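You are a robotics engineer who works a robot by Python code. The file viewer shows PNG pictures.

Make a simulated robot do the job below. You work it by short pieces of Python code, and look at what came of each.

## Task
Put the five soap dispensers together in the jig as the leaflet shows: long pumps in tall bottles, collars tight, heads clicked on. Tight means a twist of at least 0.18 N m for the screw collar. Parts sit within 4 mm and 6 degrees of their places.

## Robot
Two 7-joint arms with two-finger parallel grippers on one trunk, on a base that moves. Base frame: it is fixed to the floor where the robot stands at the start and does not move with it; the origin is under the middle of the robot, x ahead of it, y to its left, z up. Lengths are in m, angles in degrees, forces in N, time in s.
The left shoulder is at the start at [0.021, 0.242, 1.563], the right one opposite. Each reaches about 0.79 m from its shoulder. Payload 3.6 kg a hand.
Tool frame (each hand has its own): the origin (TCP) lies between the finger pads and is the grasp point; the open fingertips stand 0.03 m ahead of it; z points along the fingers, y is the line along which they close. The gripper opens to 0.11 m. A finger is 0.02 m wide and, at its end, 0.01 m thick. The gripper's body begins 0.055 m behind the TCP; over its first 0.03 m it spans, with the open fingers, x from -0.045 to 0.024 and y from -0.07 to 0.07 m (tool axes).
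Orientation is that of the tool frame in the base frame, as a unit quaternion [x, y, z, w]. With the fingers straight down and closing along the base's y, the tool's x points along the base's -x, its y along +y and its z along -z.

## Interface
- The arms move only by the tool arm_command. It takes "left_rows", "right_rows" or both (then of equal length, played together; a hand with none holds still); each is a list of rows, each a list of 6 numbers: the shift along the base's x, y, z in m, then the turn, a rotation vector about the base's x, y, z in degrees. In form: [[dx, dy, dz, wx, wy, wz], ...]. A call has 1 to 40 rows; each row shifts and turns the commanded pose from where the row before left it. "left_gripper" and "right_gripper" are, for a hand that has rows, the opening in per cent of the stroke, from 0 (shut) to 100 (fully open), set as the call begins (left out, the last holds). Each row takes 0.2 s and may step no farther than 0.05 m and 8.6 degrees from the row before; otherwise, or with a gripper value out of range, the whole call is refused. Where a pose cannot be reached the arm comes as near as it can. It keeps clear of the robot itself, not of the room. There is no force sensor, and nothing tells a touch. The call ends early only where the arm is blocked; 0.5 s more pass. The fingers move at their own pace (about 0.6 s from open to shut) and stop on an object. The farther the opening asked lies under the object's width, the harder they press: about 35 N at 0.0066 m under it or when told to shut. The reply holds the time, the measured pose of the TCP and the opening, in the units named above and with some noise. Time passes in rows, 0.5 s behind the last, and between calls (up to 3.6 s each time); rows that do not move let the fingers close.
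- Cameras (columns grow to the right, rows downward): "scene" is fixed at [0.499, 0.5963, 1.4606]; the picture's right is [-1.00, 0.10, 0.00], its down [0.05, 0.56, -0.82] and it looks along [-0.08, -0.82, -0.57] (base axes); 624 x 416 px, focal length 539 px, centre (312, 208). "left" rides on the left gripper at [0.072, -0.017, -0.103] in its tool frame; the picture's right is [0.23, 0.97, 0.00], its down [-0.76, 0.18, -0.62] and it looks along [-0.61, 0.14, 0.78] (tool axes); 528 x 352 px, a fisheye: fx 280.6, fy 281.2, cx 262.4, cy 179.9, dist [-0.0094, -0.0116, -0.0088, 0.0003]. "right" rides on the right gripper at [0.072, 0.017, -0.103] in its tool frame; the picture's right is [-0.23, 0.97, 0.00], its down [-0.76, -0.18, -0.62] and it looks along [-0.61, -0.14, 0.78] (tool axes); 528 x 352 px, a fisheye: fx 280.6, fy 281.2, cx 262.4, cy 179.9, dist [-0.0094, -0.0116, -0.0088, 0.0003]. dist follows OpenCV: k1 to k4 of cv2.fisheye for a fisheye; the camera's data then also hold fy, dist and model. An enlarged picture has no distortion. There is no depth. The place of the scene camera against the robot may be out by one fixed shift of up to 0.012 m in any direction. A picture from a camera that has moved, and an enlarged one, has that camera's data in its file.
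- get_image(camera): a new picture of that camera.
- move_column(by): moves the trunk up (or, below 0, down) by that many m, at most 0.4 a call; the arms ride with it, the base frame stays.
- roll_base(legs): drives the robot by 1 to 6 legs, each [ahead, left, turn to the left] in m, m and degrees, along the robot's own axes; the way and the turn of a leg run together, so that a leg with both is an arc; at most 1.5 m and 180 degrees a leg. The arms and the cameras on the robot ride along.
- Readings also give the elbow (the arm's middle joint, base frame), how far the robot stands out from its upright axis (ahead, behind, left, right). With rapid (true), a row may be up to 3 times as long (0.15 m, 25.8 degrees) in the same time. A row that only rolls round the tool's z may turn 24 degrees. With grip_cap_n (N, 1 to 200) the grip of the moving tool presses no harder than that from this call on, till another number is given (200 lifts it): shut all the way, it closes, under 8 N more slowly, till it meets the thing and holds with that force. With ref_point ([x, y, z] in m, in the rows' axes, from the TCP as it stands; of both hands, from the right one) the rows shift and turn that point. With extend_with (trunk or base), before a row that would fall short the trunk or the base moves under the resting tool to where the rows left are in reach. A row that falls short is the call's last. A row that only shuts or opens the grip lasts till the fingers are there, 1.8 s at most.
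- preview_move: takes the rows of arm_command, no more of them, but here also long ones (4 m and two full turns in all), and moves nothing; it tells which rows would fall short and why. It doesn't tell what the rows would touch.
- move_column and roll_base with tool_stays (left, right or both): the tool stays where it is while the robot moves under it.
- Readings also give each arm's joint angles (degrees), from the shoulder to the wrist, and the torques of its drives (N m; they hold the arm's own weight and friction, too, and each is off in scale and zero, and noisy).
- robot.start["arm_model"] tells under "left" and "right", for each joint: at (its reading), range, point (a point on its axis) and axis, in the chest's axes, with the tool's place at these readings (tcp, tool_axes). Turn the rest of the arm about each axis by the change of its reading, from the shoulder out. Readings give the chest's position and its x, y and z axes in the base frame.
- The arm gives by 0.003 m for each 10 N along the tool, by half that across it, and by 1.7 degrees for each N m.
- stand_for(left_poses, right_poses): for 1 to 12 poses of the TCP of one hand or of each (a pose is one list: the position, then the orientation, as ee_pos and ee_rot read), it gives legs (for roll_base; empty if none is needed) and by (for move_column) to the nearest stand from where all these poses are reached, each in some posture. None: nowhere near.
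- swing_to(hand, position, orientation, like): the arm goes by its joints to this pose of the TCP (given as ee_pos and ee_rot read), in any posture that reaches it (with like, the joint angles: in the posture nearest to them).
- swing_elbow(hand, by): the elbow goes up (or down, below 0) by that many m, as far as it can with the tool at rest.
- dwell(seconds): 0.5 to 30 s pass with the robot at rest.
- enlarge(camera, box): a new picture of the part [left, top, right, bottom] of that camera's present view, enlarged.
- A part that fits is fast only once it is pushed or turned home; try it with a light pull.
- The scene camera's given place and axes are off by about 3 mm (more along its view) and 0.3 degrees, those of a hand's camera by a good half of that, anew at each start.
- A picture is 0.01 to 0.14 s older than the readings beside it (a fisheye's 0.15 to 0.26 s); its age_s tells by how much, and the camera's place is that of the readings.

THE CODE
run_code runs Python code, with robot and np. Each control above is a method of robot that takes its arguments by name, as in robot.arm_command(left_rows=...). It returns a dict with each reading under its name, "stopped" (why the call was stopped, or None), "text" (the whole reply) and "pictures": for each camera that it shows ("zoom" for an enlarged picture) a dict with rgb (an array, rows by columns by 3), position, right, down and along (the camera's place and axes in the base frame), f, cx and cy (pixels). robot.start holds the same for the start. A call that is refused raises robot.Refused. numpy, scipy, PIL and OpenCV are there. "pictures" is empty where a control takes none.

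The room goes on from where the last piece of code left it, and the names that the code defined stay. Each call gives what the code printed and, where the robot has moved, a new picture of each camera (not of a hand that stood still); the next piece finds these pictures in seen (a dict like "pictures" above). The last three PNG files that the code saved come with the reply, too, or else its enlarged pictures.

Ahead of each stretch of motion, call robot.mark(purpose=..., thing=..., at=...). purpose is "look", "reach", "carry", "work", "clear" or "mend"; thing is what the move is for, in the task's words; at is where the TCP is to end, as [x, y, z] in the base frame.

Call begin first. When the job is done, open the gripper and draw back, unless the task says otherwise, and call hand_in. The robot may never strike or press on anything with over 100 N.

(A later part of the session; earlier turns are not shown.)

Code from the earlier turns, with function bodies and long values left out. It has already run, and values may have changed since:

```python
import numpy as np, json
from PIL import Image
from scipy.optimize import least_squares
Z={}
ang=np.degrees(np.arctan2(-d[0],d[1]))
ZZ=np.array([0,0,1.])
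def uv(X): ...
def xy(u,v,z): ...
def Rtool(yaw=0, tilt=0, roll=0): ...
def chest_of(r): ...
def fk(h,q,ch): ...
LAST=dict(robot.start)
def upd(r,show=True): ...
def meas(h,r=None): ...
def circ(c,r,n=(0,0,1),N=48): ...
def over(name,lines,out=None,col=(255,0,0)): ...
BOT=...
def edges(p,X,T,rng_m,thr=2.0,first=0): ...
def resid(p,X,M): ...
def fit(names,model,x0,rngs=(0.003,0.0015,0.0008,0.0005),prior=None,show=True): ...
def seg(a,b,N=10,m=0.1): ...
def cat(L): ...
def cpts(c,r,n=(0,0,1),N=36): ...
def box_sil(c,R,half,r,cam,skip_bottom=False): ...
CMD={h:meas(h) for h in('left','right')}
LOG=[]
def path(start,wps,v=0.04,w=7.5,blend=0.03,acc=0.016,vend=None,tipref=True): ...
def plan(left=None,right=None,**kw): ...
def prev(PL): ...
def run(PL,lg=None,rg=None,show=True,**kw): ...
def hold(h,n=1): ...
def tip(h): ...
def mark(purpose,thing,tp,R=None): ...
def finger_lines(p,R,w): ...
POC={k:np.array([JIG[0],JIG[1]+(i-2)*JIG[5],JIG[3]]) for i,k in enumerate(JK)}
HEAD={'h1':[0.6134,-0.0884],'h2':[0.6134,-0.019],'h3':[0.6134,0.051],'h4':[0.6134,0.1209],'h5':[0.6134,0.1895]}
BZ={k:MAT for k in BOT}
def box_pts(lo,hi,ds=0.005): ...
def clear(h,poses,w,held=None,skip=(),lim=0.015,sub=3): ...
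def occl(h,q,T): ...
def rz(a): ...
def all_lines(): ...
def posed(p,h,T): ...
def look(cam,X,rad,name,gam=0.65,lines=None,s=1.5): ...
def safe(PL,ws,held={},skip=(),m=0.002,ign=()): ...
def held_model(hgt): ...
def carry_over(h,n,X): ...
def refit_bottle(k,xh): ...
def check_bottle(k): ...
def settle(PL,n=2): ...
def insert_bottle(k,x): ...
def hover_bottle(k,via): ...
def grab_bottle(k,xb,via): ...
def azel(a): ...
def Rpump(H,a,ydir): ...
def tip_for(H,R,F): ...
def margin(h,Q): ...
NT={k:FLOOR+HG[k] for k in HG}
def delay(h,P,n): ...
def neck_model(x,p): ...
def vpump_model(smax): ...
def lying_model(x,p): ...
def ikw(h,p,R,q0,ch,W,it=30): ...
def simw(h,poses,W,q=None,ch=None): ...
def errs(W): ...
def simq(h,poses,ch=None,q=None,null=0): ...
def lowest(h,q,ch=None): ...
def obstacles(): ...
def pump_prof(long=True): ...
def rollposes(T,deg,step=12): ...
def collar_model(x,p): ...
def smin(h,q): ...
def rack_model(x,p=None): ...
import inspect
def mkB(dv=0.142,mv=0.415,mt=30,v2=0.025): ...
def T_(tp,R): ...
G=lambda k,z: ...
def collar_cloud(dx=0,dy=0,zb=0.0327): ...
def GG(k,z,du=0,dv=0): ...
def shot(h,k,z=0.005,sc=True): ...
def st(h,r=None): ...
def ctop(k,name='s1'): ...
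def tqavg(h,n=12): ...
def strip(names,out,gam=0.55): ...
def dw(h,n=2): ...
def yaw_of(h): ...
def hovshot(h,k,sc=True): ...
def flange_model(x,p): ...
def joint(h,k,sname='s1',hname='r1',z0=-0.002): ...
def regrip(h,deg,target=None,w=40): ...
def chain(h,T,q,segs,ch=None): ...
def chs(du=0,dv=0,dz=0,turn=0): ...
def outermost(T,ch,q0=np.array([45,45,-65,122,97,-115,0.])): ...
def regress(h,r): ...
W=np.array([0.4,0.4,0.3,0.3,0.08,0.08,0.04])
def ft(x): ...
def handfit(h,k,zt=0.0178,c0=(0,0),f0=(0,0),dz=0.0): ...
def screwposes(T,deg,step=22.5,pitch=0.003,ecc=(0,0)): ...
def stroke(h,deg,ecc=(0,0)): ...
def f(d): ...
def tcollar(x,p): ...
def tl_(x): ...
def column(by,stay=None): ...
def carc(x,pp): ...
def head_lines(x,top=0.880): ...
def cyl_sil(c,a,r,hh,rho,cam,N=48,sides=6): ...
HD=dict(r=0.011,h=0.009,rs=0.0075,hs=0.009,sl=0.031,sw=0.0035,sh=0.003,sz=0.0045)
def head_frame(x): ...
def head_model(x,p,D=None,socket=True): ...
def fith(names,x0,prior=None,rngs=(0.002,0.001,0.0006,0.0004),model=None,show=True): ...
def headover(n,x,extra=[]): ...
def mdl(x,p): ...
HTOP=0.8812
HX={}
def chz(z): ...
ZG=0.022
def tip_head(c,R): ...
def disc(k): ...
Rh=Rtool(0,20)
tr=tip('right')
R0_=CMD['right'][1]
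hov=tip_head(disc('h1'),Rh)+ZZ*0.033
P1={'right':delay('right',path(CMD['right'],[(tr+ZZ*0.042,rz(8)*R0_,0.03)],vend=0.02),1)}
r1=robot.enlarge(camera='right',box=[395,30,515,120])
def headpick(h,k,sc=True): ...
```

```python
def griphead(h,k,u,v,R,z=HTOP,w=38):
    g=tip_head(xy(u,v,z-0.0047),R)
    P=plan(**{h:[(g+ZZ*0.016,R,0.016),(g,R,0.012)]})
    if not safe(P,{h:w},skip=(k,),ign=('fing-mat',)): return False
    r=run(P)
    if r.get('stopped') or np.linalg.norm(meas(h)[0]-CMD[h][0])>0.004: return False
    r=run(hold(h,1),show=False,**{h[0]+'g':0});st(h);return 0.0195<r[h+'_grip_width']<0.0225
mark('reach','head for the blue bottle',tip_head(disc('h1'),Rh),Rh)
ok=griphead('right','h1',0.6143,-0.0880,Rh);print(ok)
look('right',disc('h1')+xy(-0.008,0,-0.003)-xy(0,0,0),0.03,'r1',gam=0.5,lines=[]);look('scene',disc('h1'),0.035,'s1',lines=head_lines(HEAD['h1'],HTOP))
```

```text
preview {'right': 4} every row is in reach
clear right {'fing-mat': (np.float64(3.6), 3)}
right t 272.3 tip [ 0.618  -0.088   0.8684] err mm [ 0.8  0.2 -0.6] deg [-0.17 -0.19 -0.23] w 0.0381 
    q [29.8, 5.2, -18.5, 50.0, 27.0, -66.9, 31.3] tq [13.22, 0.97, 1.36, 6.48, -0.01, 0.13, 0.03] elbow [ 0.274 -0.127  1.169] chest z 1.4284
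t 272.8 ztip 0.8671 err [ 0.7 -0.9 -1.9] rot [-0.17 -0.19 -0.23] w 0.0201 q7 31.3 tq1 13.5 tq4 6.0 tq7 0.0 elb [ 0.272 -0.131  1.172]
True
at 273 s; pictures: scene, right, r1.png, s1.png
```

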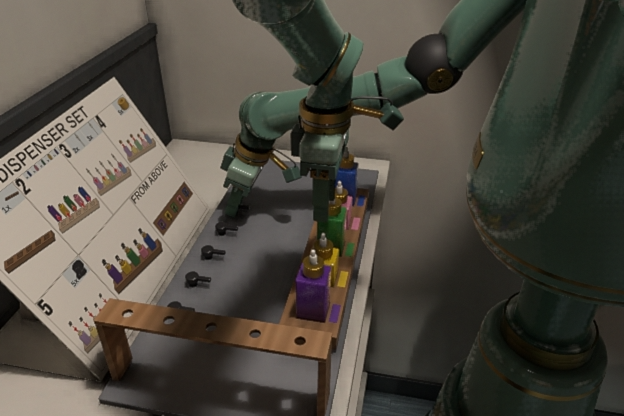

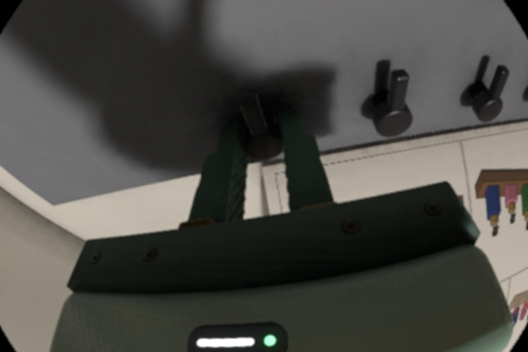

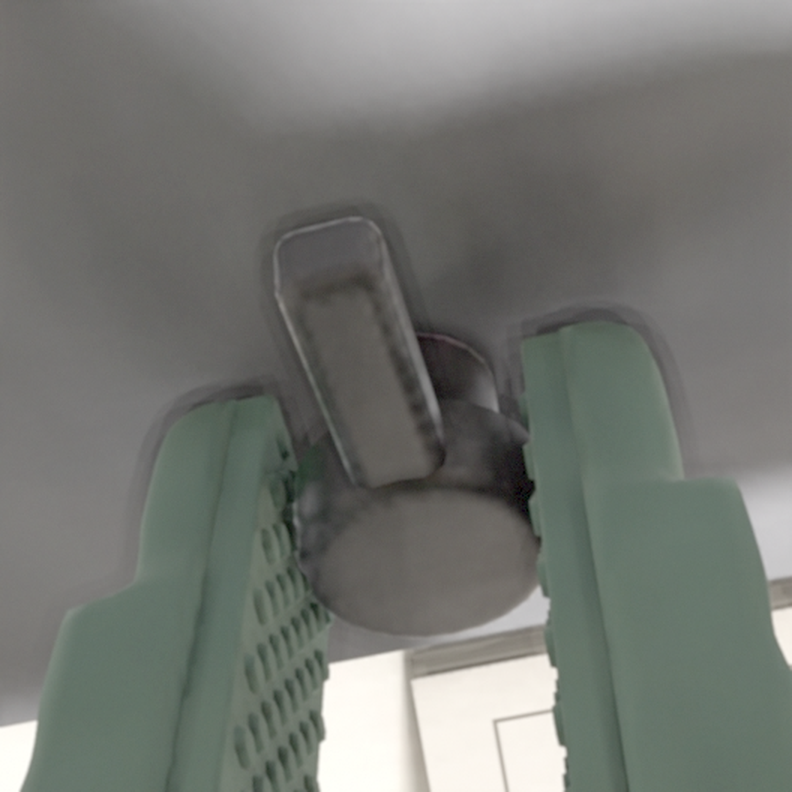

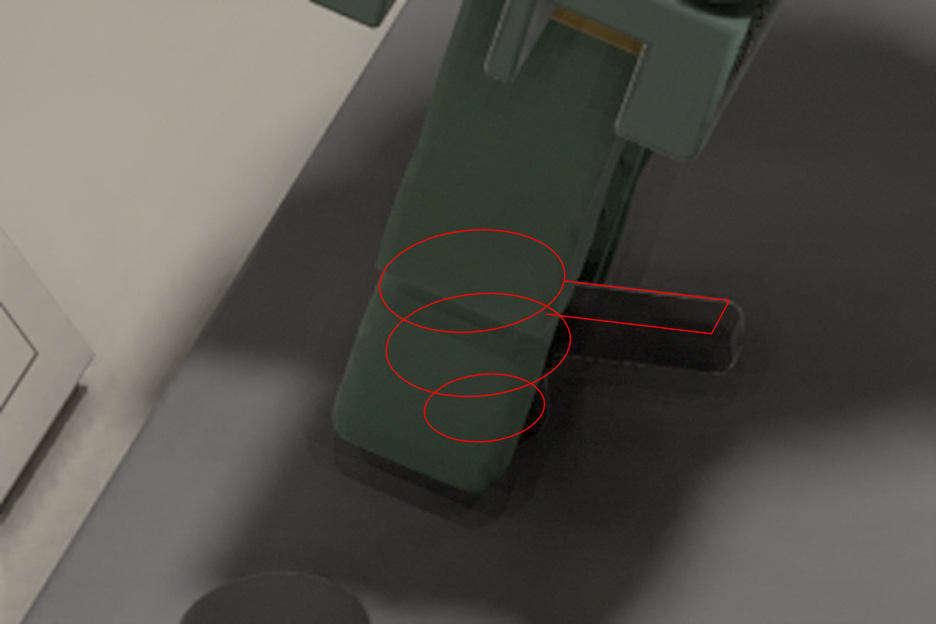

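```python
x_ref=fith(['r1'],[0.6143,-0.088,HTOP,1],prior=[0.01,0.01,0.003,3]);print(x_ref)
def inhand(h,x):
    c,R=head_frame(x);p,Rt=CMD[h];return Rt.inv().apply(c-p),Rt.inv()*R
def fromhand(h,H):
    p,Rt=CMD[h];c=p+Rt.apply(H[0]);e=(rz(-ang)*Rt*H[1]).as_euler('yxz',degrees=True);return np.array([*uv(c),e[2],e[0],e[1]])
HH=inhand('right',x_ref);print(HH[0]*1000,fromhand('right',HH))
RL=Rtool(0,15)
stg=xy(0.60,0.225,1.0)
P=plan(left=[(xy(0.46,0.125,1.035),Rtool(0,4)),(stg,RL)])
S=simq('left',P['left']);print(np.round(S[-1][0]),S[-1][3],max(s[1] for s in S),occl('left',S[-1][0],[G('b',0.03),G('p',0.02),G('g',0.03)]))
if safe(P,{'left':38}):
    mark('reach','head for the purple bottle',stg,RL);r=run(P,lg=38)
```

```text
fit ['r1'] [ 0.6162 -0.0889  0.8796 -0.4631] n 83 inl 0.88 med 0.08mm
[ 0.6162 -0.0889  0.8796 -0.4631]
[-2.8547 -0.8815 19.7796] [ 0.6162 -0.0889  0.8796 -0.4631 -0.      0.    ]
[  90.    9. -134.   73. -108.   48. -119.] [0.4077 0.398  1.401 ] 4.214111252607621e-06 [50, 73, 75]
preview {'left': 9} every row is in reach
clear left {}
left t 275.1 tip [0.6017 0.2255 0.9997] err mm [ 1.8  0.3 -0.3] deg [ 0.37  0.29 -0.03] w 0.0382 
    q [86.3, 11.3, -127.3, 72.7, -114.6, 54.3, -122.4] tq [13.48, -0.03, 5.33, -2.35, -0.54, 0.06, -0.06] elbow [0.404 0.408 1.388] chest z 1.4302
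at 275 s; pictures: scene, left
```

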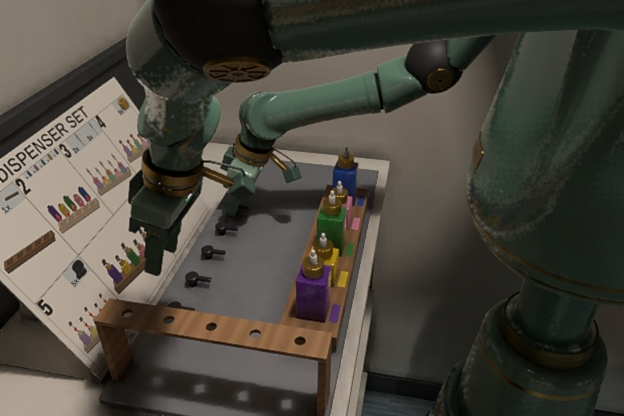

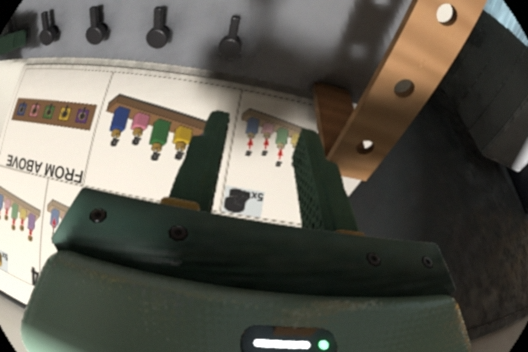

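```python
def stem_pts(c,cam,zb=0.0152,zs=0.0238,collar=None):
    # c: point on the axis at neck-top height
    A=cyl_sil(c+ZZ*(zb+zs)/2,ZZ,0.0027,(zs-zb)/2,0.0012,cam,N=20,sides=5);k=(A[0]-c)[:,2]>zb+0.003;A=(A[0][k],A[1][k])
    w=cam-c;n=np.cross(ZZ,w);n/=np.linalg.norm(n)
    L=[A]+[seg(c+s*0.0051*n+ZZ*0.006,c+s*0.0051*n+ZZ*(zb-0.0015),6) for s in(-1,1)]
    if collar is not None: L.append(cpts(collar+ZZ*0.005,0.0147,N=40))
    return cat(L)
STEM={};YAW={}
for k in 'bpgyv':
    look('scene',G(k,0.01),0.03,'s'+k,gam=0.6)
    xc=fit(['s'+k],lambda x,p:cpts(xy(x[0],x[1],NT[k]+0.005),0.0147,N=48),POC[k][:2],rngs=(0.0015,0.0008,0.0005))
    x=fit(['s'+k],lambda x,p:stem_pts(xy(x[0],xc[1],NT[k]),p['position'],zs=x[1]),[xc[0],0.0238],rngs=(0.0015,0.0008,0.0005))
    STEM[k]=np.array([x[0],xc[1],x[1]]);print(k,'collar',np.round((xc-POC[k][:2])*1000,2),'stem du %.2f top %.2f'%((x[0]-POC[k][0])*1000,x[1]*1000))
    look('scene',G(k,-0.03),0.05,'t'+k,gam=0.6)
    hz=BOT[k][3]-0.014
    def bm(x,p):
        R=rz(ang+x[2]);X,T=box_sil(xy(x[0],x[1],BZ[k]+hz/2),R,[0.0206,0.0206,hz/2],0.002,p['position']);X=X.copy();X[X[:,2]<0.91]+=[0,0,50.];return X,T
    xb=fit(['t'+k],bm,[*xc,-2],rngs=(0.0015,0.0008,0.0005),prior=[0.0005,0.0005,5]);YAW[k]=xb[2]
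    X,T=bm(xb,Z['t'+k]);m=X[:,2]<10
    if k in 'bgv': over('t'+k,[np.array([a-b*0.0005,a+b*0.0005]) for a,b in zip(X[m],T[m])])
print(YAW)
```

```text
fit ['sb'] [ 0.405  -0.1282] n 43 inl 0.95 med 0.08mm
fit ['sb'] [0.4052 0.0244] n 28 inl 1.00 med 0.12mm
b collar [-0.09 -0.51] stem du 0.11 top 24.39
fit ['tb'] [ 0.4049 -0.1281 -1.4127] n 36 inl 0.89 med 0.08mm
fit ['sp'] [ 0.4051 -0.0538] n 42 inl 0.93 med 0.12mm
fit ['sp'] [0.405  0.0244] n 24 inl 0.96 med 0.16mm
p collar [-0.03 -0.81] stem du -0.07 top 24.39
fit ['tp'] [ 0.4054 -0.0544 -2.7105] n 21 inl 0.86 med 0.08mm
fit ['sg'] [0.405  0.0215] n 45 inl 0.93 med 0.13mm
fit ['sg'] [0.4054 0.0244] n 26 inl 0.92 med 0.09mm
g collar [-0.07 -0.16] stem du 0.33 top 24.39
fit ['tg'] [ 0.405   0.0217 -1.5599] n 34 inl 0.94 med 0.05mm
fit ['sy'] [0.4052 0.0958] n 47 inl 0.85 med 0.13mm
fit ['sy'] [0.4057 0.0244] n 26 inl 0.92 med 0.11mm
y collar [ 0.09 -0.58] stem du 0.58 top 24.39
fit ['ty'] [ 0.4051  0.0957 -1.0677] n 26 inl 0.77 med 0.06mm
fit ['sv'] [0.4052 0.1708] n 48 inl 0.96 med 0.09mm
fit ['sv'] [0.4058 0.0244] n 28 inl 0.93 med 0.08mm
v collar [ 0.07 -0.2 ] stem du 0.68 top 24.39
fit ['tv'] [ 0.4052  0.1707 -1.5847] n 36 inl 0.92 med 0.04mm
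{'b': np.float64(-1.4127032487225895), 'p': np.float64(-2.710472340562187), 'g': np.float64(-1.5599261305118806), 'y': np.float64(-1.067715706429227), 'v': np.float64(-1.584651906559024)}
at 275 s; pictures: tb.png, tg.png, tv.png
```

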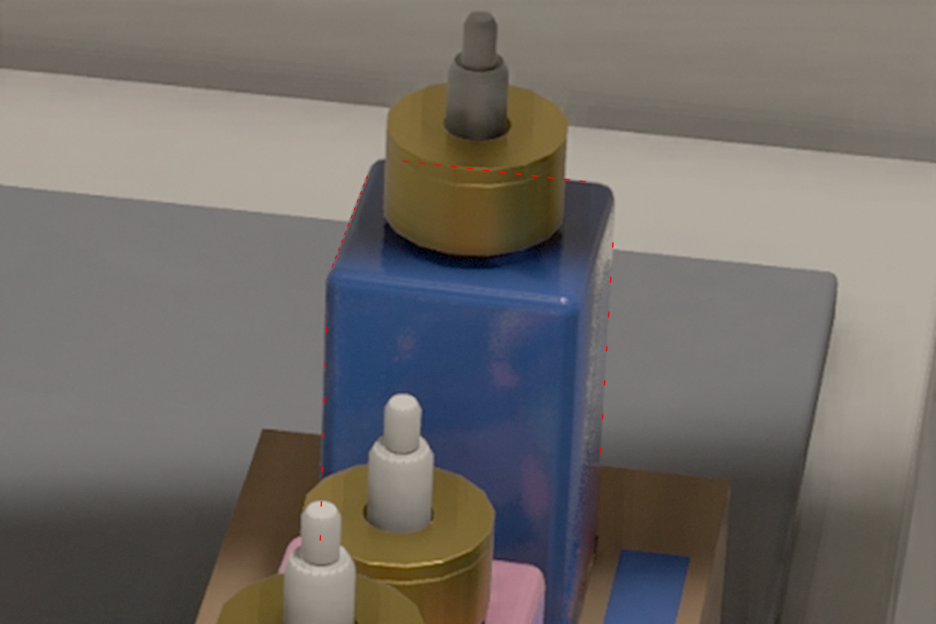

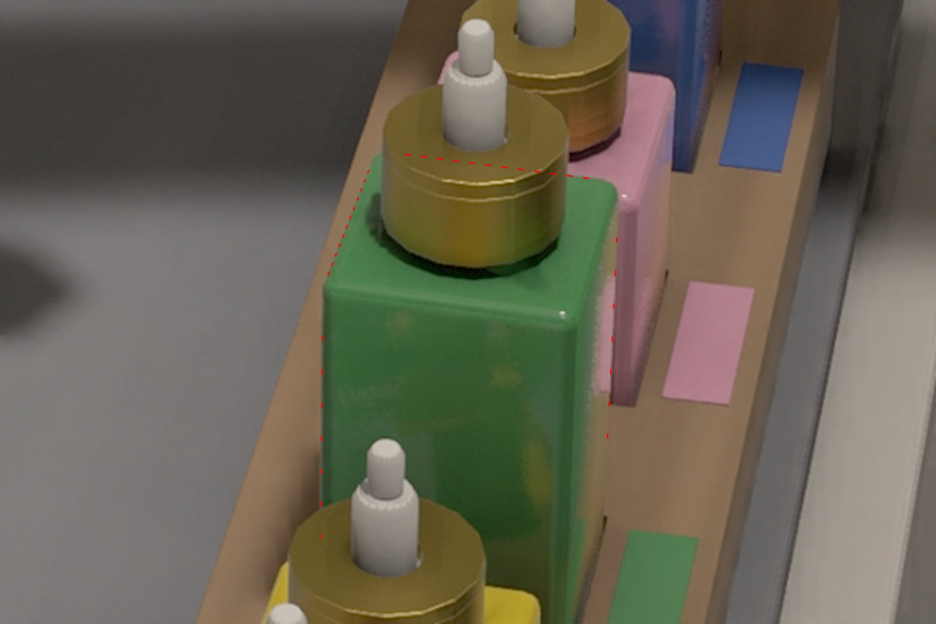

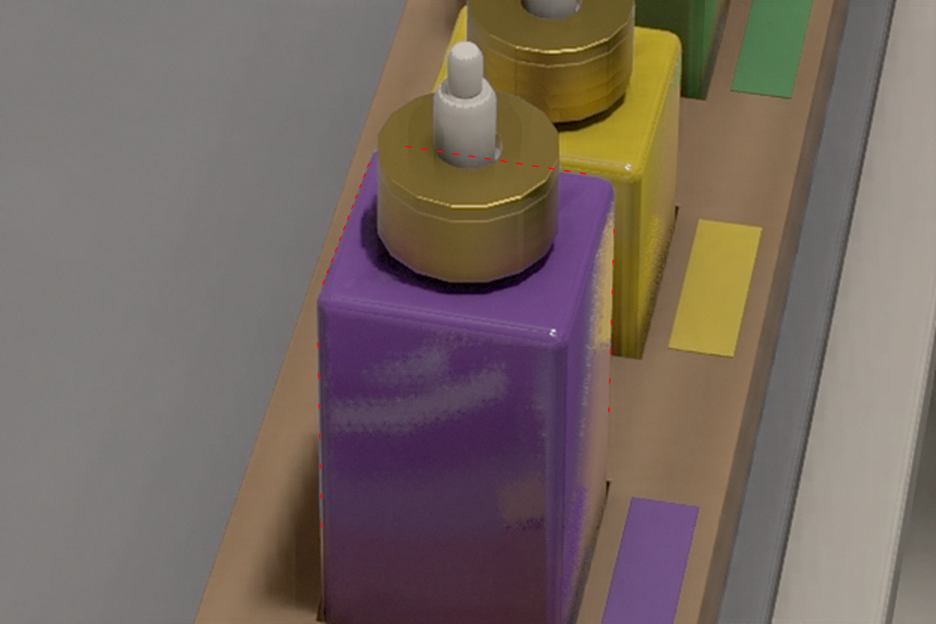

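```python
def head_cloud(H):
    X=np.vstack([circ((0,0,z),r,N=12) for z,r in[(0,0.0107),(-0.0094,0.0107),(-0.0194,0.0071)]]+[box_pts(np.array((-0.0315,-0.0035,-0.0071)),np.array((-0.01,0.0035,-0.001)))])
    return H[0]+H[1].apply(X)
def pose_for(H,top,yaw):
    Rt=rz(ang+yaw)*H[1].inv();return np.array(top)-Rt.apply(H[0])+Rt.apply([0,0,0.03]),Rt
def carry_head(h,hk,k,H,yaw=-1.0,dz=0.0487,mid=None):
    t0=tip(h);R0_=CMD[h][1];th,Rt=pose_for(H,xy(STEM[k][0],STEM[k][1],NT[k]+dz),yaw);a=uv(t0);b=uv(th)
    zm=max(b[2]+0.012,1.0 if mid is None else mid)
    wp=[(t0+ZZ*0.035,R0_,0.03),(xy(a[0]*0.62+b[0]*0.38,a[1]*0.5+b[1]*0.5,zm-0.01),Rt),(xy(b[0]+0.025,b[1],b[2]+0.012),Rt),(th,Rt,0.02)]
    return settle(plan(**{h:wp}),1),th,Rt
HT=inhand('right',[*HX['h1'][:3],0]);print(HT[0]*1000)
HEAD.pop('h1')
P,th,Rt=carry_head('right','h1','b',HT)
S=simq('right',P['right']);print(min(s[3][1] for s in S),np.round(S[-1][0]))
if safe(P,{'right':21},{'right':head_cloud(HT)},ign=('held-mat','fing-mat')):
    mark('carry','head onto the blue bottle',th,Rt);r=run(P)
```

```text
[-0.4929  0.6184 17.1778]
-0.1369001184466749 [ -10.    4.    1.  128.   44. -119.   43.]
preview {'right': 12} every row is in reach
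clear right {'fing-mat': (np.float64(6.8), 0), 'held-mat': (np.float64(3.1), 0), 'held-Tb': (np.float64(6.0), 10), 'fing-Tb': (np.float64(11.6), 10)}
right t 277.7 tip [ 0.4104 -0.1286  1.0162] err mm [1.2 0.3 0.2] deg [-0.18 -0.09  0.06] w 0.0204 
    q [-10.2, 5.3, -0.1, 128.5, 44.9, -120.0, 45.0] tq [4.22, 1.04, 0.3, 6.52, -0.1, 0.11, 0.05] elbow [ 0.066 -0.141  1.116] chest z 1.4288
at 278 s; pictures: scene, right
```

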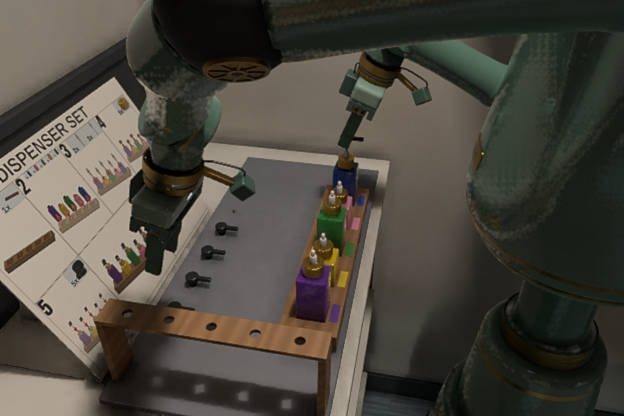

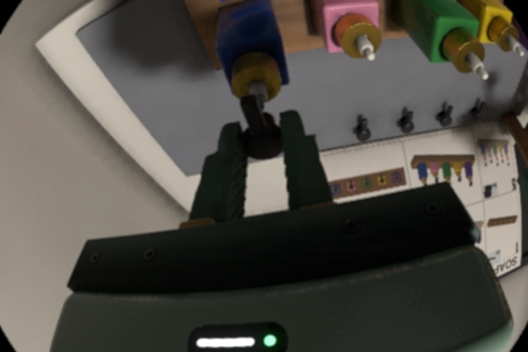

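```python
def stem_lines(k,cam):
    c=xy(STEM[k][0],STEM[k][1],NT[k]);X,T=stem_pts(c,cam,zs=0.0243);return [np.array([a-b*0.0003,a+b*0.0003]) for a,b in zip(X,T)]+[circ(G(k,0.005),0.0147)]
def headshot(h,k,H,z=0.028):
    x=fromhand(h,H)
    look(h,GG(k,z,-0.006),0.032,'r1',gam=0.5);look('scene',GG(k,z,-0.006),0.032,'s1',gam=0.55)
    for n in('r1','s1'): headover(n,x,stem_lines(k,Z[n]['position']))
    return x
print(headshot('right','b',HT))
```

```text
[ 0.4052 -0.1282  1.0282 -1.      0.     -0.    ]
at 278 s; pictures: r1.png, s1.png
```

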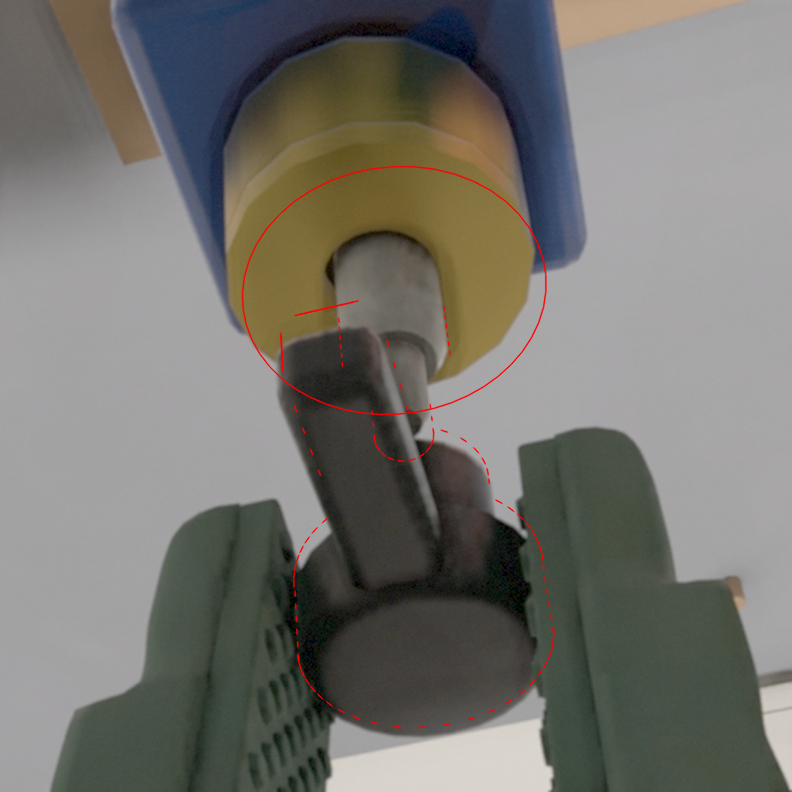

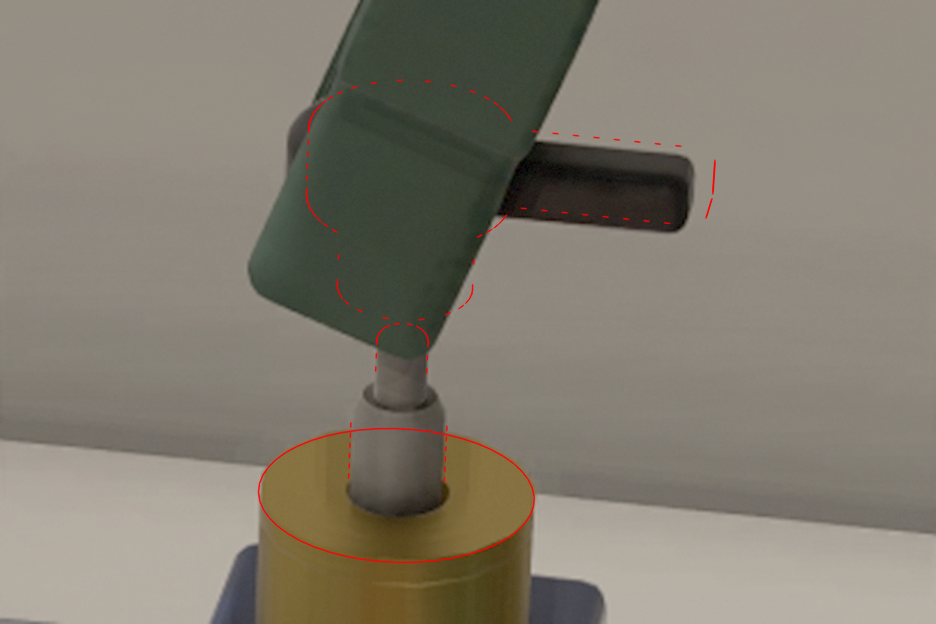

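```python
def hjoint(h,k,H,d0=(0,0,0),e0=(0,0,0),names=('r1','s1')):
    x0=fromhand(h,H);S0=np.array([STEM[k][0],STEM[k][1],NT[k]]);Cc=np.array([STEM[k][0],STEM[k][1],NT[k]])
    def fing_hidden(X,p,d):
        # hide points behind the fingers
        pt,Rt=CMD[h];pt=pt+(xy(*d)-xy(0,0,0) if p['cam']=='scene' else 0);W=p['position']-X;W=W/np.linalg.norm(W,axis=1)[:,None];t=np.linspace(0,0.06,61)
        Q=Rt.inv().apply((X[:,None]+t[None,:,None]*W[:,None]-pt).reshape(-1,3)).reshape(len(X),-1,3)
        return ((np.abs(Q[...,0])<0.0112)&(np.abs(Q[...,1])>0.0098)&(np.abs(Q[...,1])<0.025)&(Q[...,2]<0.031)).any(1)
    def head_hidden(X,p,x):
        c,R=head_frame(x);W=p['position']-X;W=W/np.linalg.norm(W,axis=1)[:,None];t=np.linspace(0,0.06,61);Q=R.inv().apply((X[:,None]+t[None,:,None]*W[:,None]-c).reshape(-1,3)).reshape(len(X),-1,3);rr=np.hypot(Q[...,0],Q[...,1]);m=0.0008
        return (((rr<HD['r']+m)&(Q[...,2]<m)&(Q[...,2]>-HD['h']-m))|((rr<HD['rs']+m)&(Q[...,2]<0)&(Q[...,2]>-0.0194-m))|((Q[...,0]<0)&(Q[...,0]>-HD['sl']-m)&(np.abs(Q[...,1])<HD['sw']+m)&(np.abs(Q[...,2]+HD['sz'])<HD['sh']+m))).any(1)
    def model(y,p):
        # y: head offset in hand (3), yaw, pitch, tool offset (3), stem offset (2)
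        d=y[5:8];sc=p['cam']=='scene';xh=np.r_[x0[:3]+y[:3]+(d if sc else 0),x0[3]+y[3],x0[4]+y[4],x0[5]]
        X,T=head_model(xh,p);s=S0+np.r_[y[8:10],0]-(0 if sc else d);c=Cc-(0 if sc else d)
        X2,T2=stem_pts(xy(*s),p['position'],zs=0.0243,collar=xy(*c))
        if head_model.hide:
            X=X.copy();X2=X2.copy();X[fing_hidden(X,p,d)]+=[0,0,50.];X2[fing_hidden(X2,p,d)|head_hidden(X2,p,xh)]+=[0,0,50.]
        return np.vstack([X,X2]),np.vstack([T,T2])
    y0=np.r_[e0,0,0,d0,0,0].astype(float)
    y=fith(list(names),y0,prior=[0.001,0.0007,0.001,3,3,0.003,0.003,0.003,0.0005,0.0005],model=model,rngs=(0.0015,0.001,0.0006,0.0004))
    for n in names:
        X,T=model(y,Z[n]);m=X[:,2]<10;over(n,[np.array([a-b*0.0003,a+b*0.0003]) for a,b in zip(X[m],T[m])])
    xh=np.r_[x0[:3]+y[:3]+y[5:8],x0[3]+y[3],x0[4]+y[4],x0[5]];c,R=head_frame(xh);mouth=uv(c+R.apply([0,0,-0.0194]));s=S0+np.r_[y[8:10],0]
    print('in-hand change mm',np.round(y[:3]*1000,2),'tool offset',np.round(y[5:8]*1000,2),'yaw %.1f pitch %.1f'%(xh[3],xh[4]),'stem off',np.round(y[8:]*1000,2),'mouth-stem mm',np.round((mouth-s)*1000,2))
    return xh,mouth-s,y
xh,ms,y=hjoint('right','b',HT,d0=(0.002,0.001,0.0),e0=(0.0005,-0.0003,0))
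```

```text
fit ['r1', 's1'] [-0.0007 -0.0001  0.0005  0.8144 -6.2059  0.0022  0.0004  0.001  -0.0001  0.0005] n 179 inl 0.93 med 0.07mm
in-hand change mm [-0.68 -0.14  0.51] tool offset [2.16 0.38 0.99] yaw -0.2 pitch -6.2 stem off [-0.12  0.53] mouth-stem mm [ 3.7  -0.3  30.91]
at 278 s; pictures: r1.png, s1.png
```

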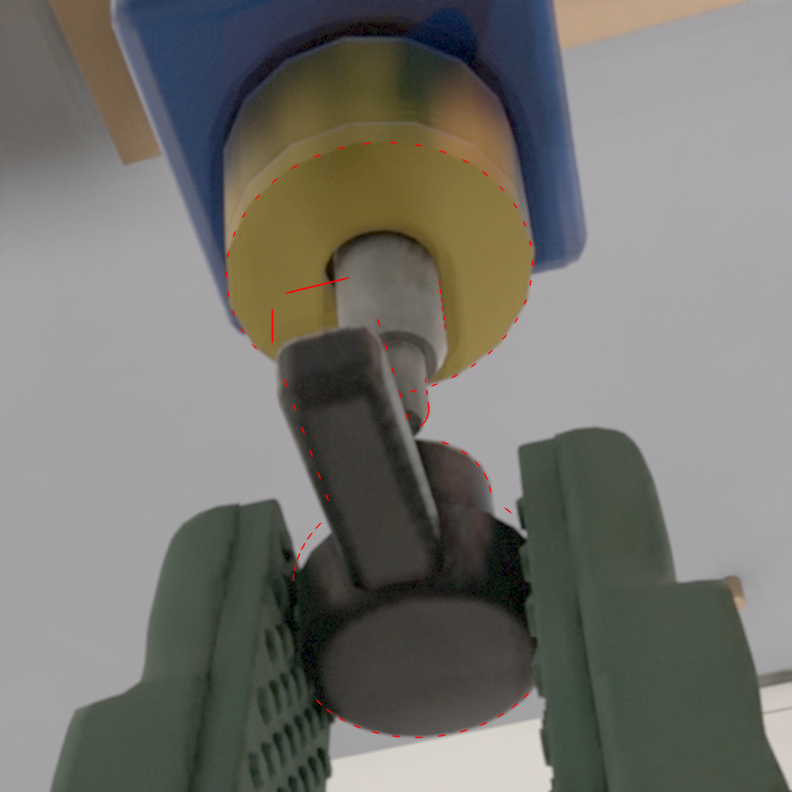

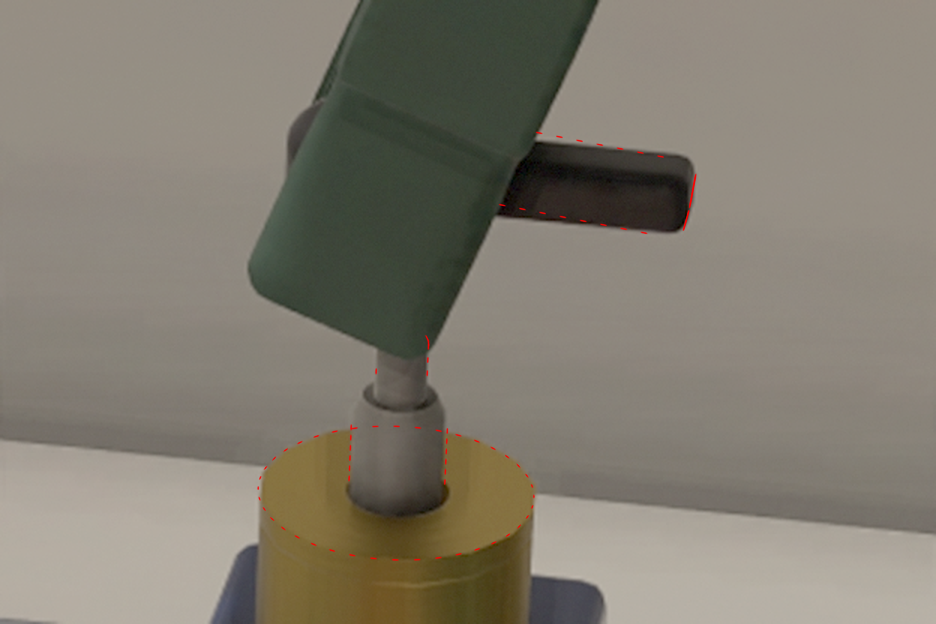

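```python
def fith(names,x0,prior=None,rngs=(0.002,0.001,0.0006,0.0004),model=None,show=True,start=None):
    model=model or head_model;x0=np.array(x0,float);x=x0.copy() if start is None else np.array(start,float)
    for rg in rngs:
        D=[];head_model.hide=True;fs=max(1,rg/0.0008)
        for n in names:
            X,T=model(x,Z[n]);D.append((n,)+edges(Z[n],X,T,rg))
        head_model.hide=False
        def f(y):
            r=np.concatenate([resid(Z[n],model(y,Z[n])[0][i],M)/0.0002 for n,i,M,Q in D if len(i)])
            r=np.sign(r)*fs*np.sqrt(np.log1p((r/fs)**2))
            return np.r_[r,(y-x0)/np.array(prior)*2] if prior is not None else r
        s=least_squares(f,x,x_scale='jac');x=s.x
    head_model.hide=True
    if show: print('fit',names,np.round(x,4),'n',len(s.fun),'inl %.2f'%np.mean(np.abs(s.fun)<1.1),'med %.2fmm'%(0.2*np.median(np.abs(s.fun))))
    return x
xa=fith(['r1'],fromhand('right',HT)[:5],prior=[0.004,0.002,0.004,4,4],start=fromhand('right',HH)[:5]);headover('r1',xa,stem_lines('b',Z['r1']['position']))
print(fromhand('right',HT),fromhand('right',HH))
```

```text
fit ['r1'] [ 0.4057 -0.1287  1.0292 -1.2112  2.1584] n 78 inl 0.92 med 0.08mm
[ 0.4052 -0.1282  1.0282 -1.      0.     -0.    ] [ 0.4083 -0.1297  1.0266 -1.4631  0.     -0.    ]
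at 278 s; pictures: r1.png
```

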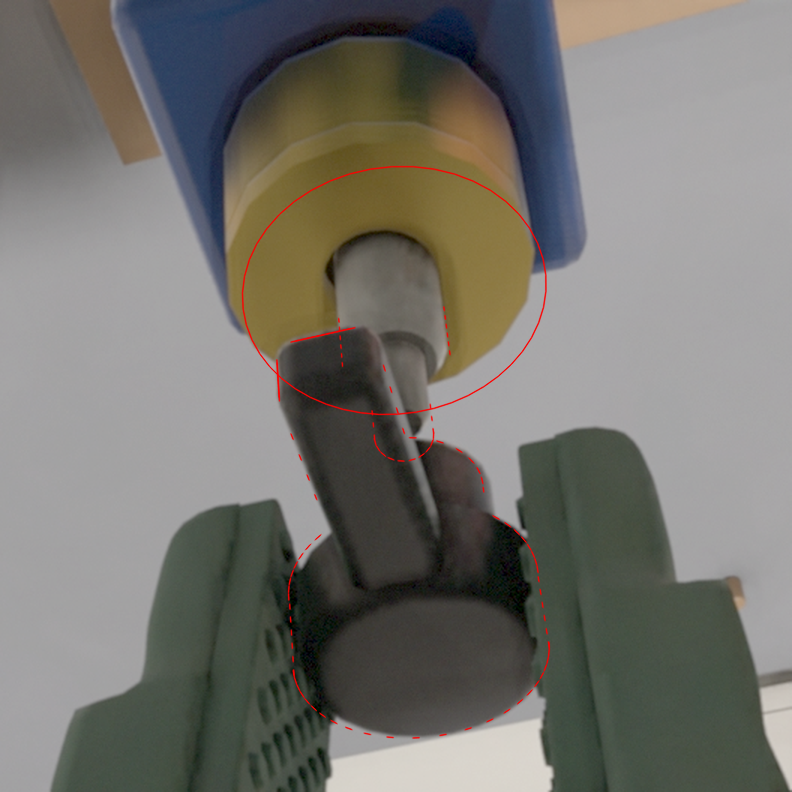

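```python
src=inspect.getsource(hjoint)
src=src.replace("def hjoint(h,k,H,d0=(0,0,0),e0=(0,0,0),names=('r1','s1')):","def hjoint(h,k,H,d0=(0,0,0),e0=(0,0,0,0,0),names=('r1','s1')):")
src=src.replace("y0=np.r_[e0,0,0,d0,0,0].astype(float)","y0=np.r_[e0,d0,0,0].astype(float)").replace("y=fith(list(names),y0,prior=","y=fith(list(names),y0*0,start=y0,prior=")
exec(src);HJ_SRC=src
xh,ms,y=hjoint('right','b',HT,d0=(0.0022,0.0005,0.0),e0=(0.0003,-0.0003,0.0005,0,2))
```

```text
fit ['r1', 's1'] [ 0.0008 -0.      0.0009  1.0033  1.878   0.0012  0.0004  0.0023 -0.0001  0.0005] n 180 inl 0.93 med 0.08mm
in-hand change mm [ 0.8  -0.03  0.86] tool offset [1.18 0.43 2.34] yaw 0.0 pitch 1.9 stem off [-0.06  0.45] mouth-stem mm [ 1.4  -0.05 32.51]
at 278 s; pictures: r1.png, s1.png
```

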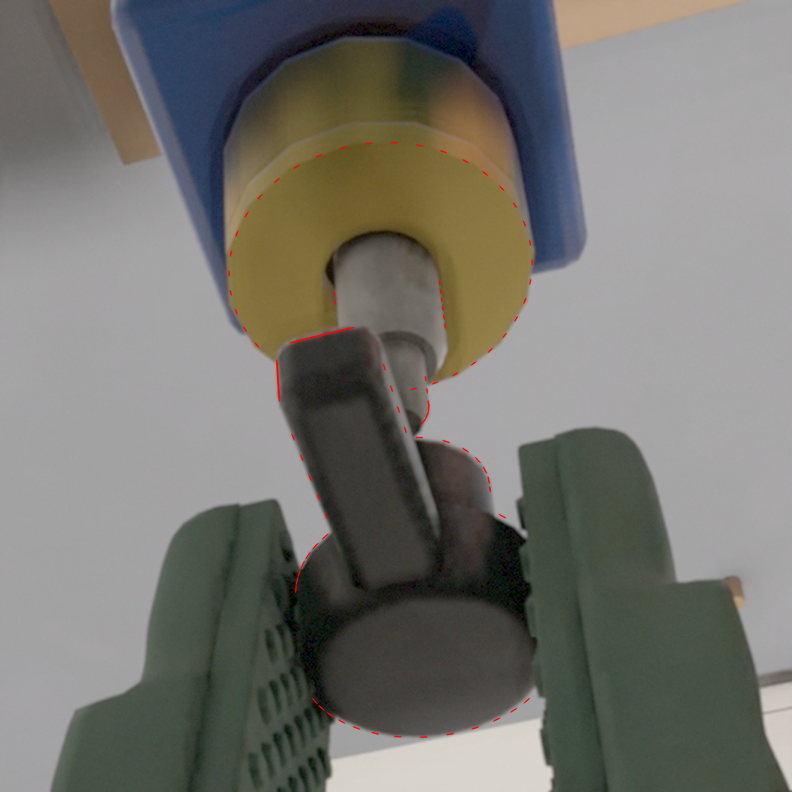

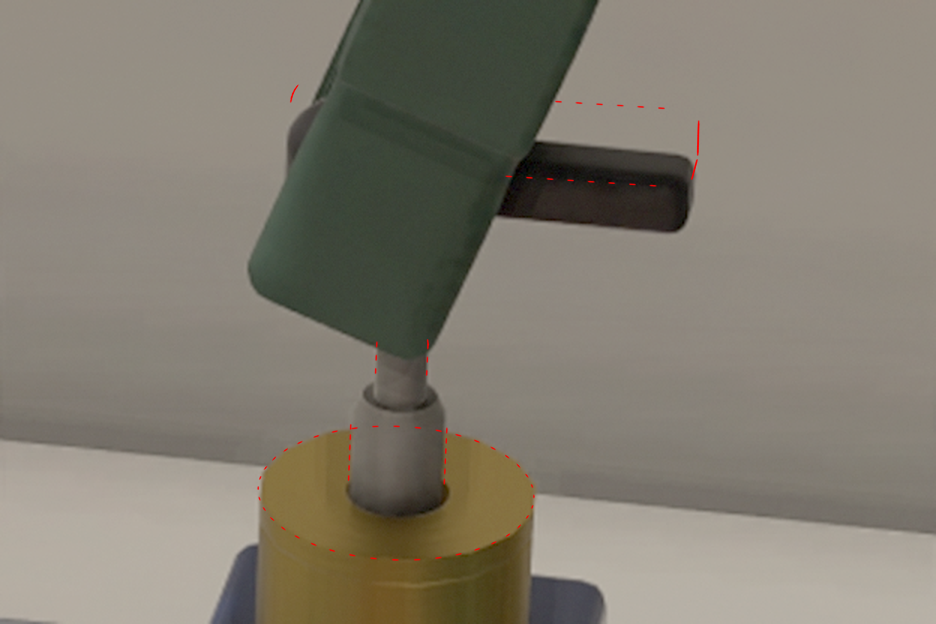

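```python
old=Z['r1']['rgb'].astype(float);olds=Z['s1']['rgb'].astype(float)
headshot('right','b',HT)
print(np.abs(Z['r1']['rgb']-old).mean(),np.abs(Z['s1']['rgb']-olds).mean())
r=robot.get_image(camera='right');print({k:v for k,v in r['pictures']['right'].items() if k not in('rgb',)})
```

```text
2.301615826828895 0.7990220249835635
{'position': array([ 0.2515, -0.1928,  1.1156]), 'right': array([0.5056, 0.8596, 0.0744]), 'down': array([ 0.4224, -0.3217,  0.8474]), 'along': array([ 0.7523, -0.397 , -0.5258]), 'f': 280.6, 'cx': 262.4, 'cy': 179.9, 'fy': 281.2, 'dist': array([-0.0094, -0.0116, -0.0088,  0.0003]), 'model': 'fisheye', 'age_s': 0.227}
at 278 s; pictures: r1.png, s1.png
```

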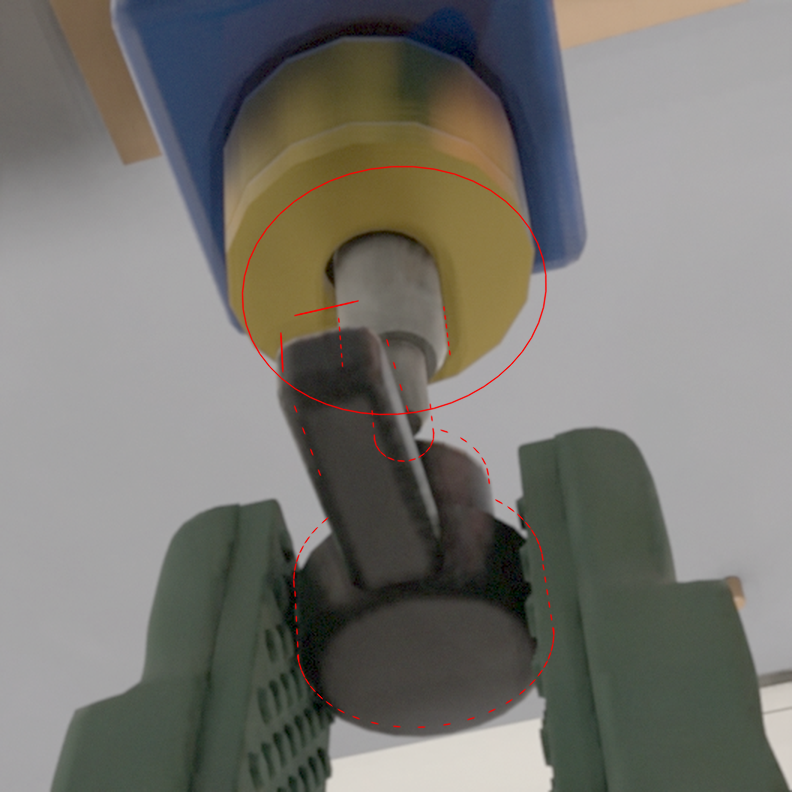

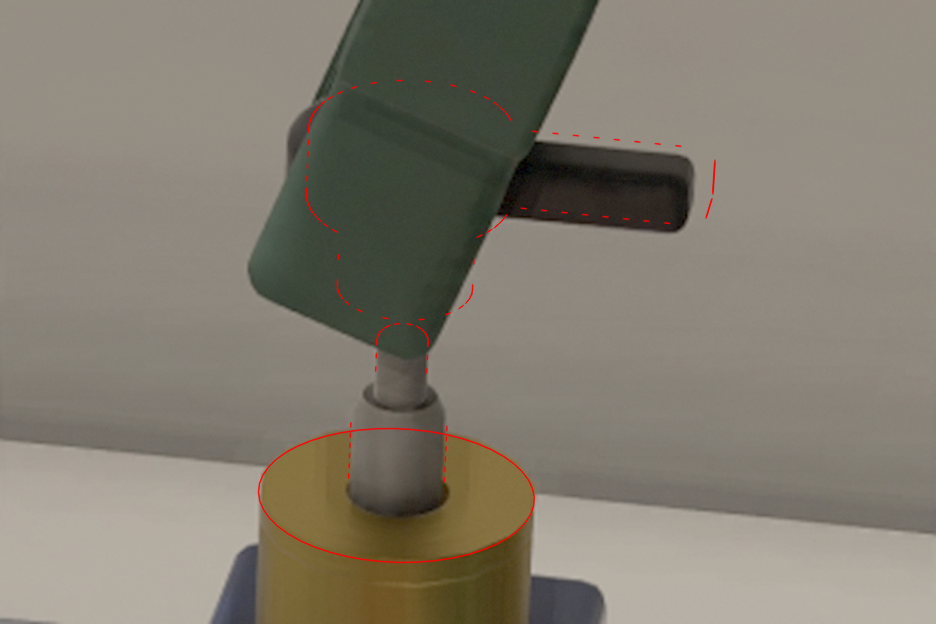

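```python
def rest(s=0.5): r=robot.dwell(seconds=s);upd(r,False)
rest();st('right')
headshot('right','b',HT)
xh,ms,y=hjoint('right','b',HT,d0=(0.0018,0.0003,-0.001),e0=(0.0003,-0.0003,0.0,0,1))
```

```text
t 278.2 ztip 1.0161 err [1.  0.7 0.1] rot [-0.19  0.02  0.06] w 0.0204 q7 45.0 tq1 4.93 tq4 6.12 tq7 -0.01 elb [ 0.067 -0.141  1.117]
fit ['r1', 's1'] [ 0.0015 -0.0002  0.0002  0.8215  1.1696  0.0006  0.0006 -0.0019 -0.0001  0.0004] n 201 inl 0.94 med 0.09mm
in-hand change mm [ 1.49 -0.17  0.21] tool offset [ 0.58  0.59 -1.92] yaw -0.2 pitch 1.2 stem off [-0.07  0.38] mouth-stem mm [ 1.75  0.04 27.6 ]
at 278 s; pictures: scene, r1.png, s1.png
```

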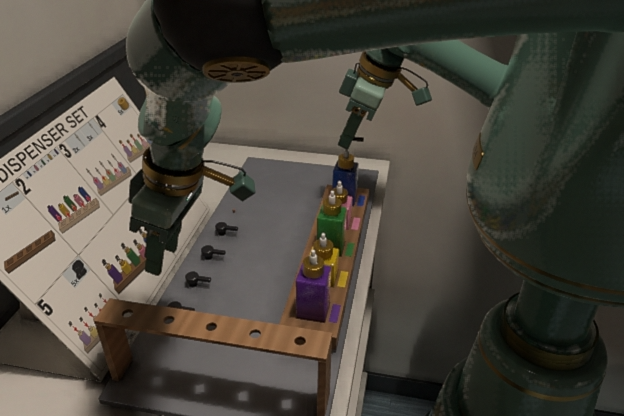

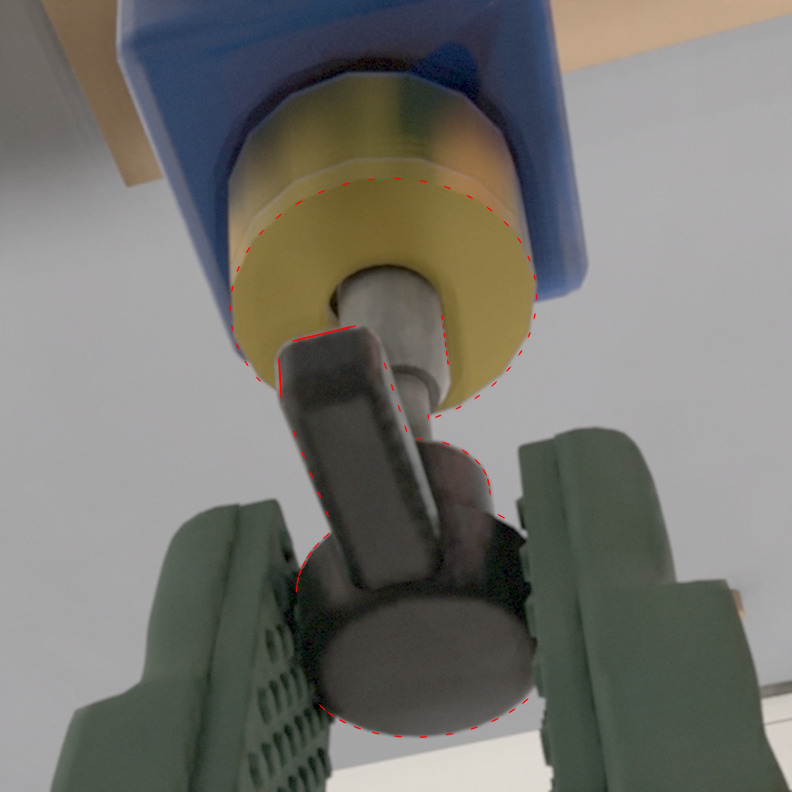

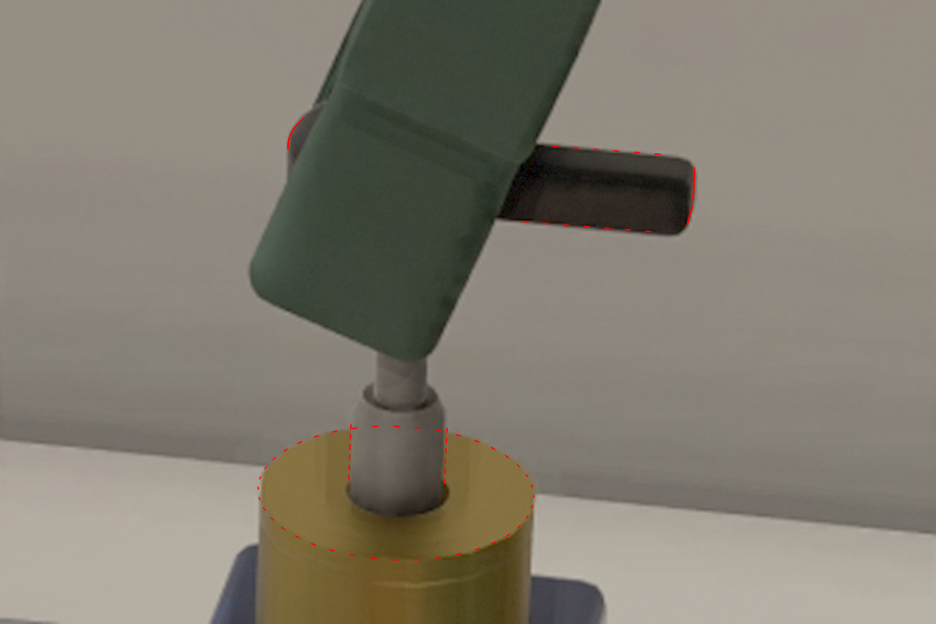

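```python
def fitgrav(h):
    seen_t=set();D=[]
    for hh,cm,r in LOG:
        if hh==h and r['t'] not in seen_t: seen_t.add(r['t']);D.append(r)
    Ys=np.array([regress(h,r) for r in D]);Ts=np.array([r[h+'_joint torques'] for r in D])
    ft=lambda x:((Ys@x[:28])*(1+x[35:42])+x[28:35]-Ts)/W
    return least_squares(lambda x:np.r_[ft(x).ravel(),x[:28]*0.05,x[35:42]/0.08],np.zeros(42),loss='cauchy',f_scale=2).x
GRV={h:fitgrav(h) for h in('left','right')}
def force(h,r=None):
    r=r or LAST;x=GRV[h];res=(np.array(r[h+'_joint torques'])-x[28:35])/(1+x[35:42])-regress(h,r)@x[:28]
    p,Tm,P,A=fk(h,np.array(r[h+'_joint angles']),chest_of(r));p=p+Tm[:,2]*0.025;J=np.cross(A,p-P)
    F=np.linalg.lstsq(J/W[:,None],-res/W,rcond=None)[0];print('force on tool (u,v,z) N',np.round(uv(F),1));return uv(F)
force('right')
def dxy(u,v,z): return xy(u,v,z)-xy(0,0,0)
t0=tip('right');Rt=CMD['right'][1];c=-ms[:2]
P=plan(right=[(t0+dxy(c[0],c[1],-0.001),Rt,0.003),(t0+dxy(c[0],c[1],-0.010),Rt,0.004)],blend=0.002)
mark('carry','head onto the blue bottle',t0+dxy(c[0],c[1],-0.012),Rt)
if prev(P):
    r=run(settle(P,1),show=False);st('right');force('right')
    HT2=(HT[0]+Rt.inv().apply(dxy(*y[:3])),HT[1]);headshot('right','b',HT2,z=0.022)
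```

```text
force on tool (u,v,z) N [-0.1 -0.2  0.2]
preview {'right': 4} every row is in reach
t 279.3 ztip 1.0088 err [1.1 0.7 2.7] rot [-0.13 -0.32 -0.04] w 0.0204 q7 44.1 tq1 1.56 tq4 2.82 tq7 -0.05 elb [ 0.062 -0.144  1.115]
force on tool (u,v,z) N [-1.2  0.8 10. ]
at 279 s; pictures: scene, right, r1.png, s1.png
```

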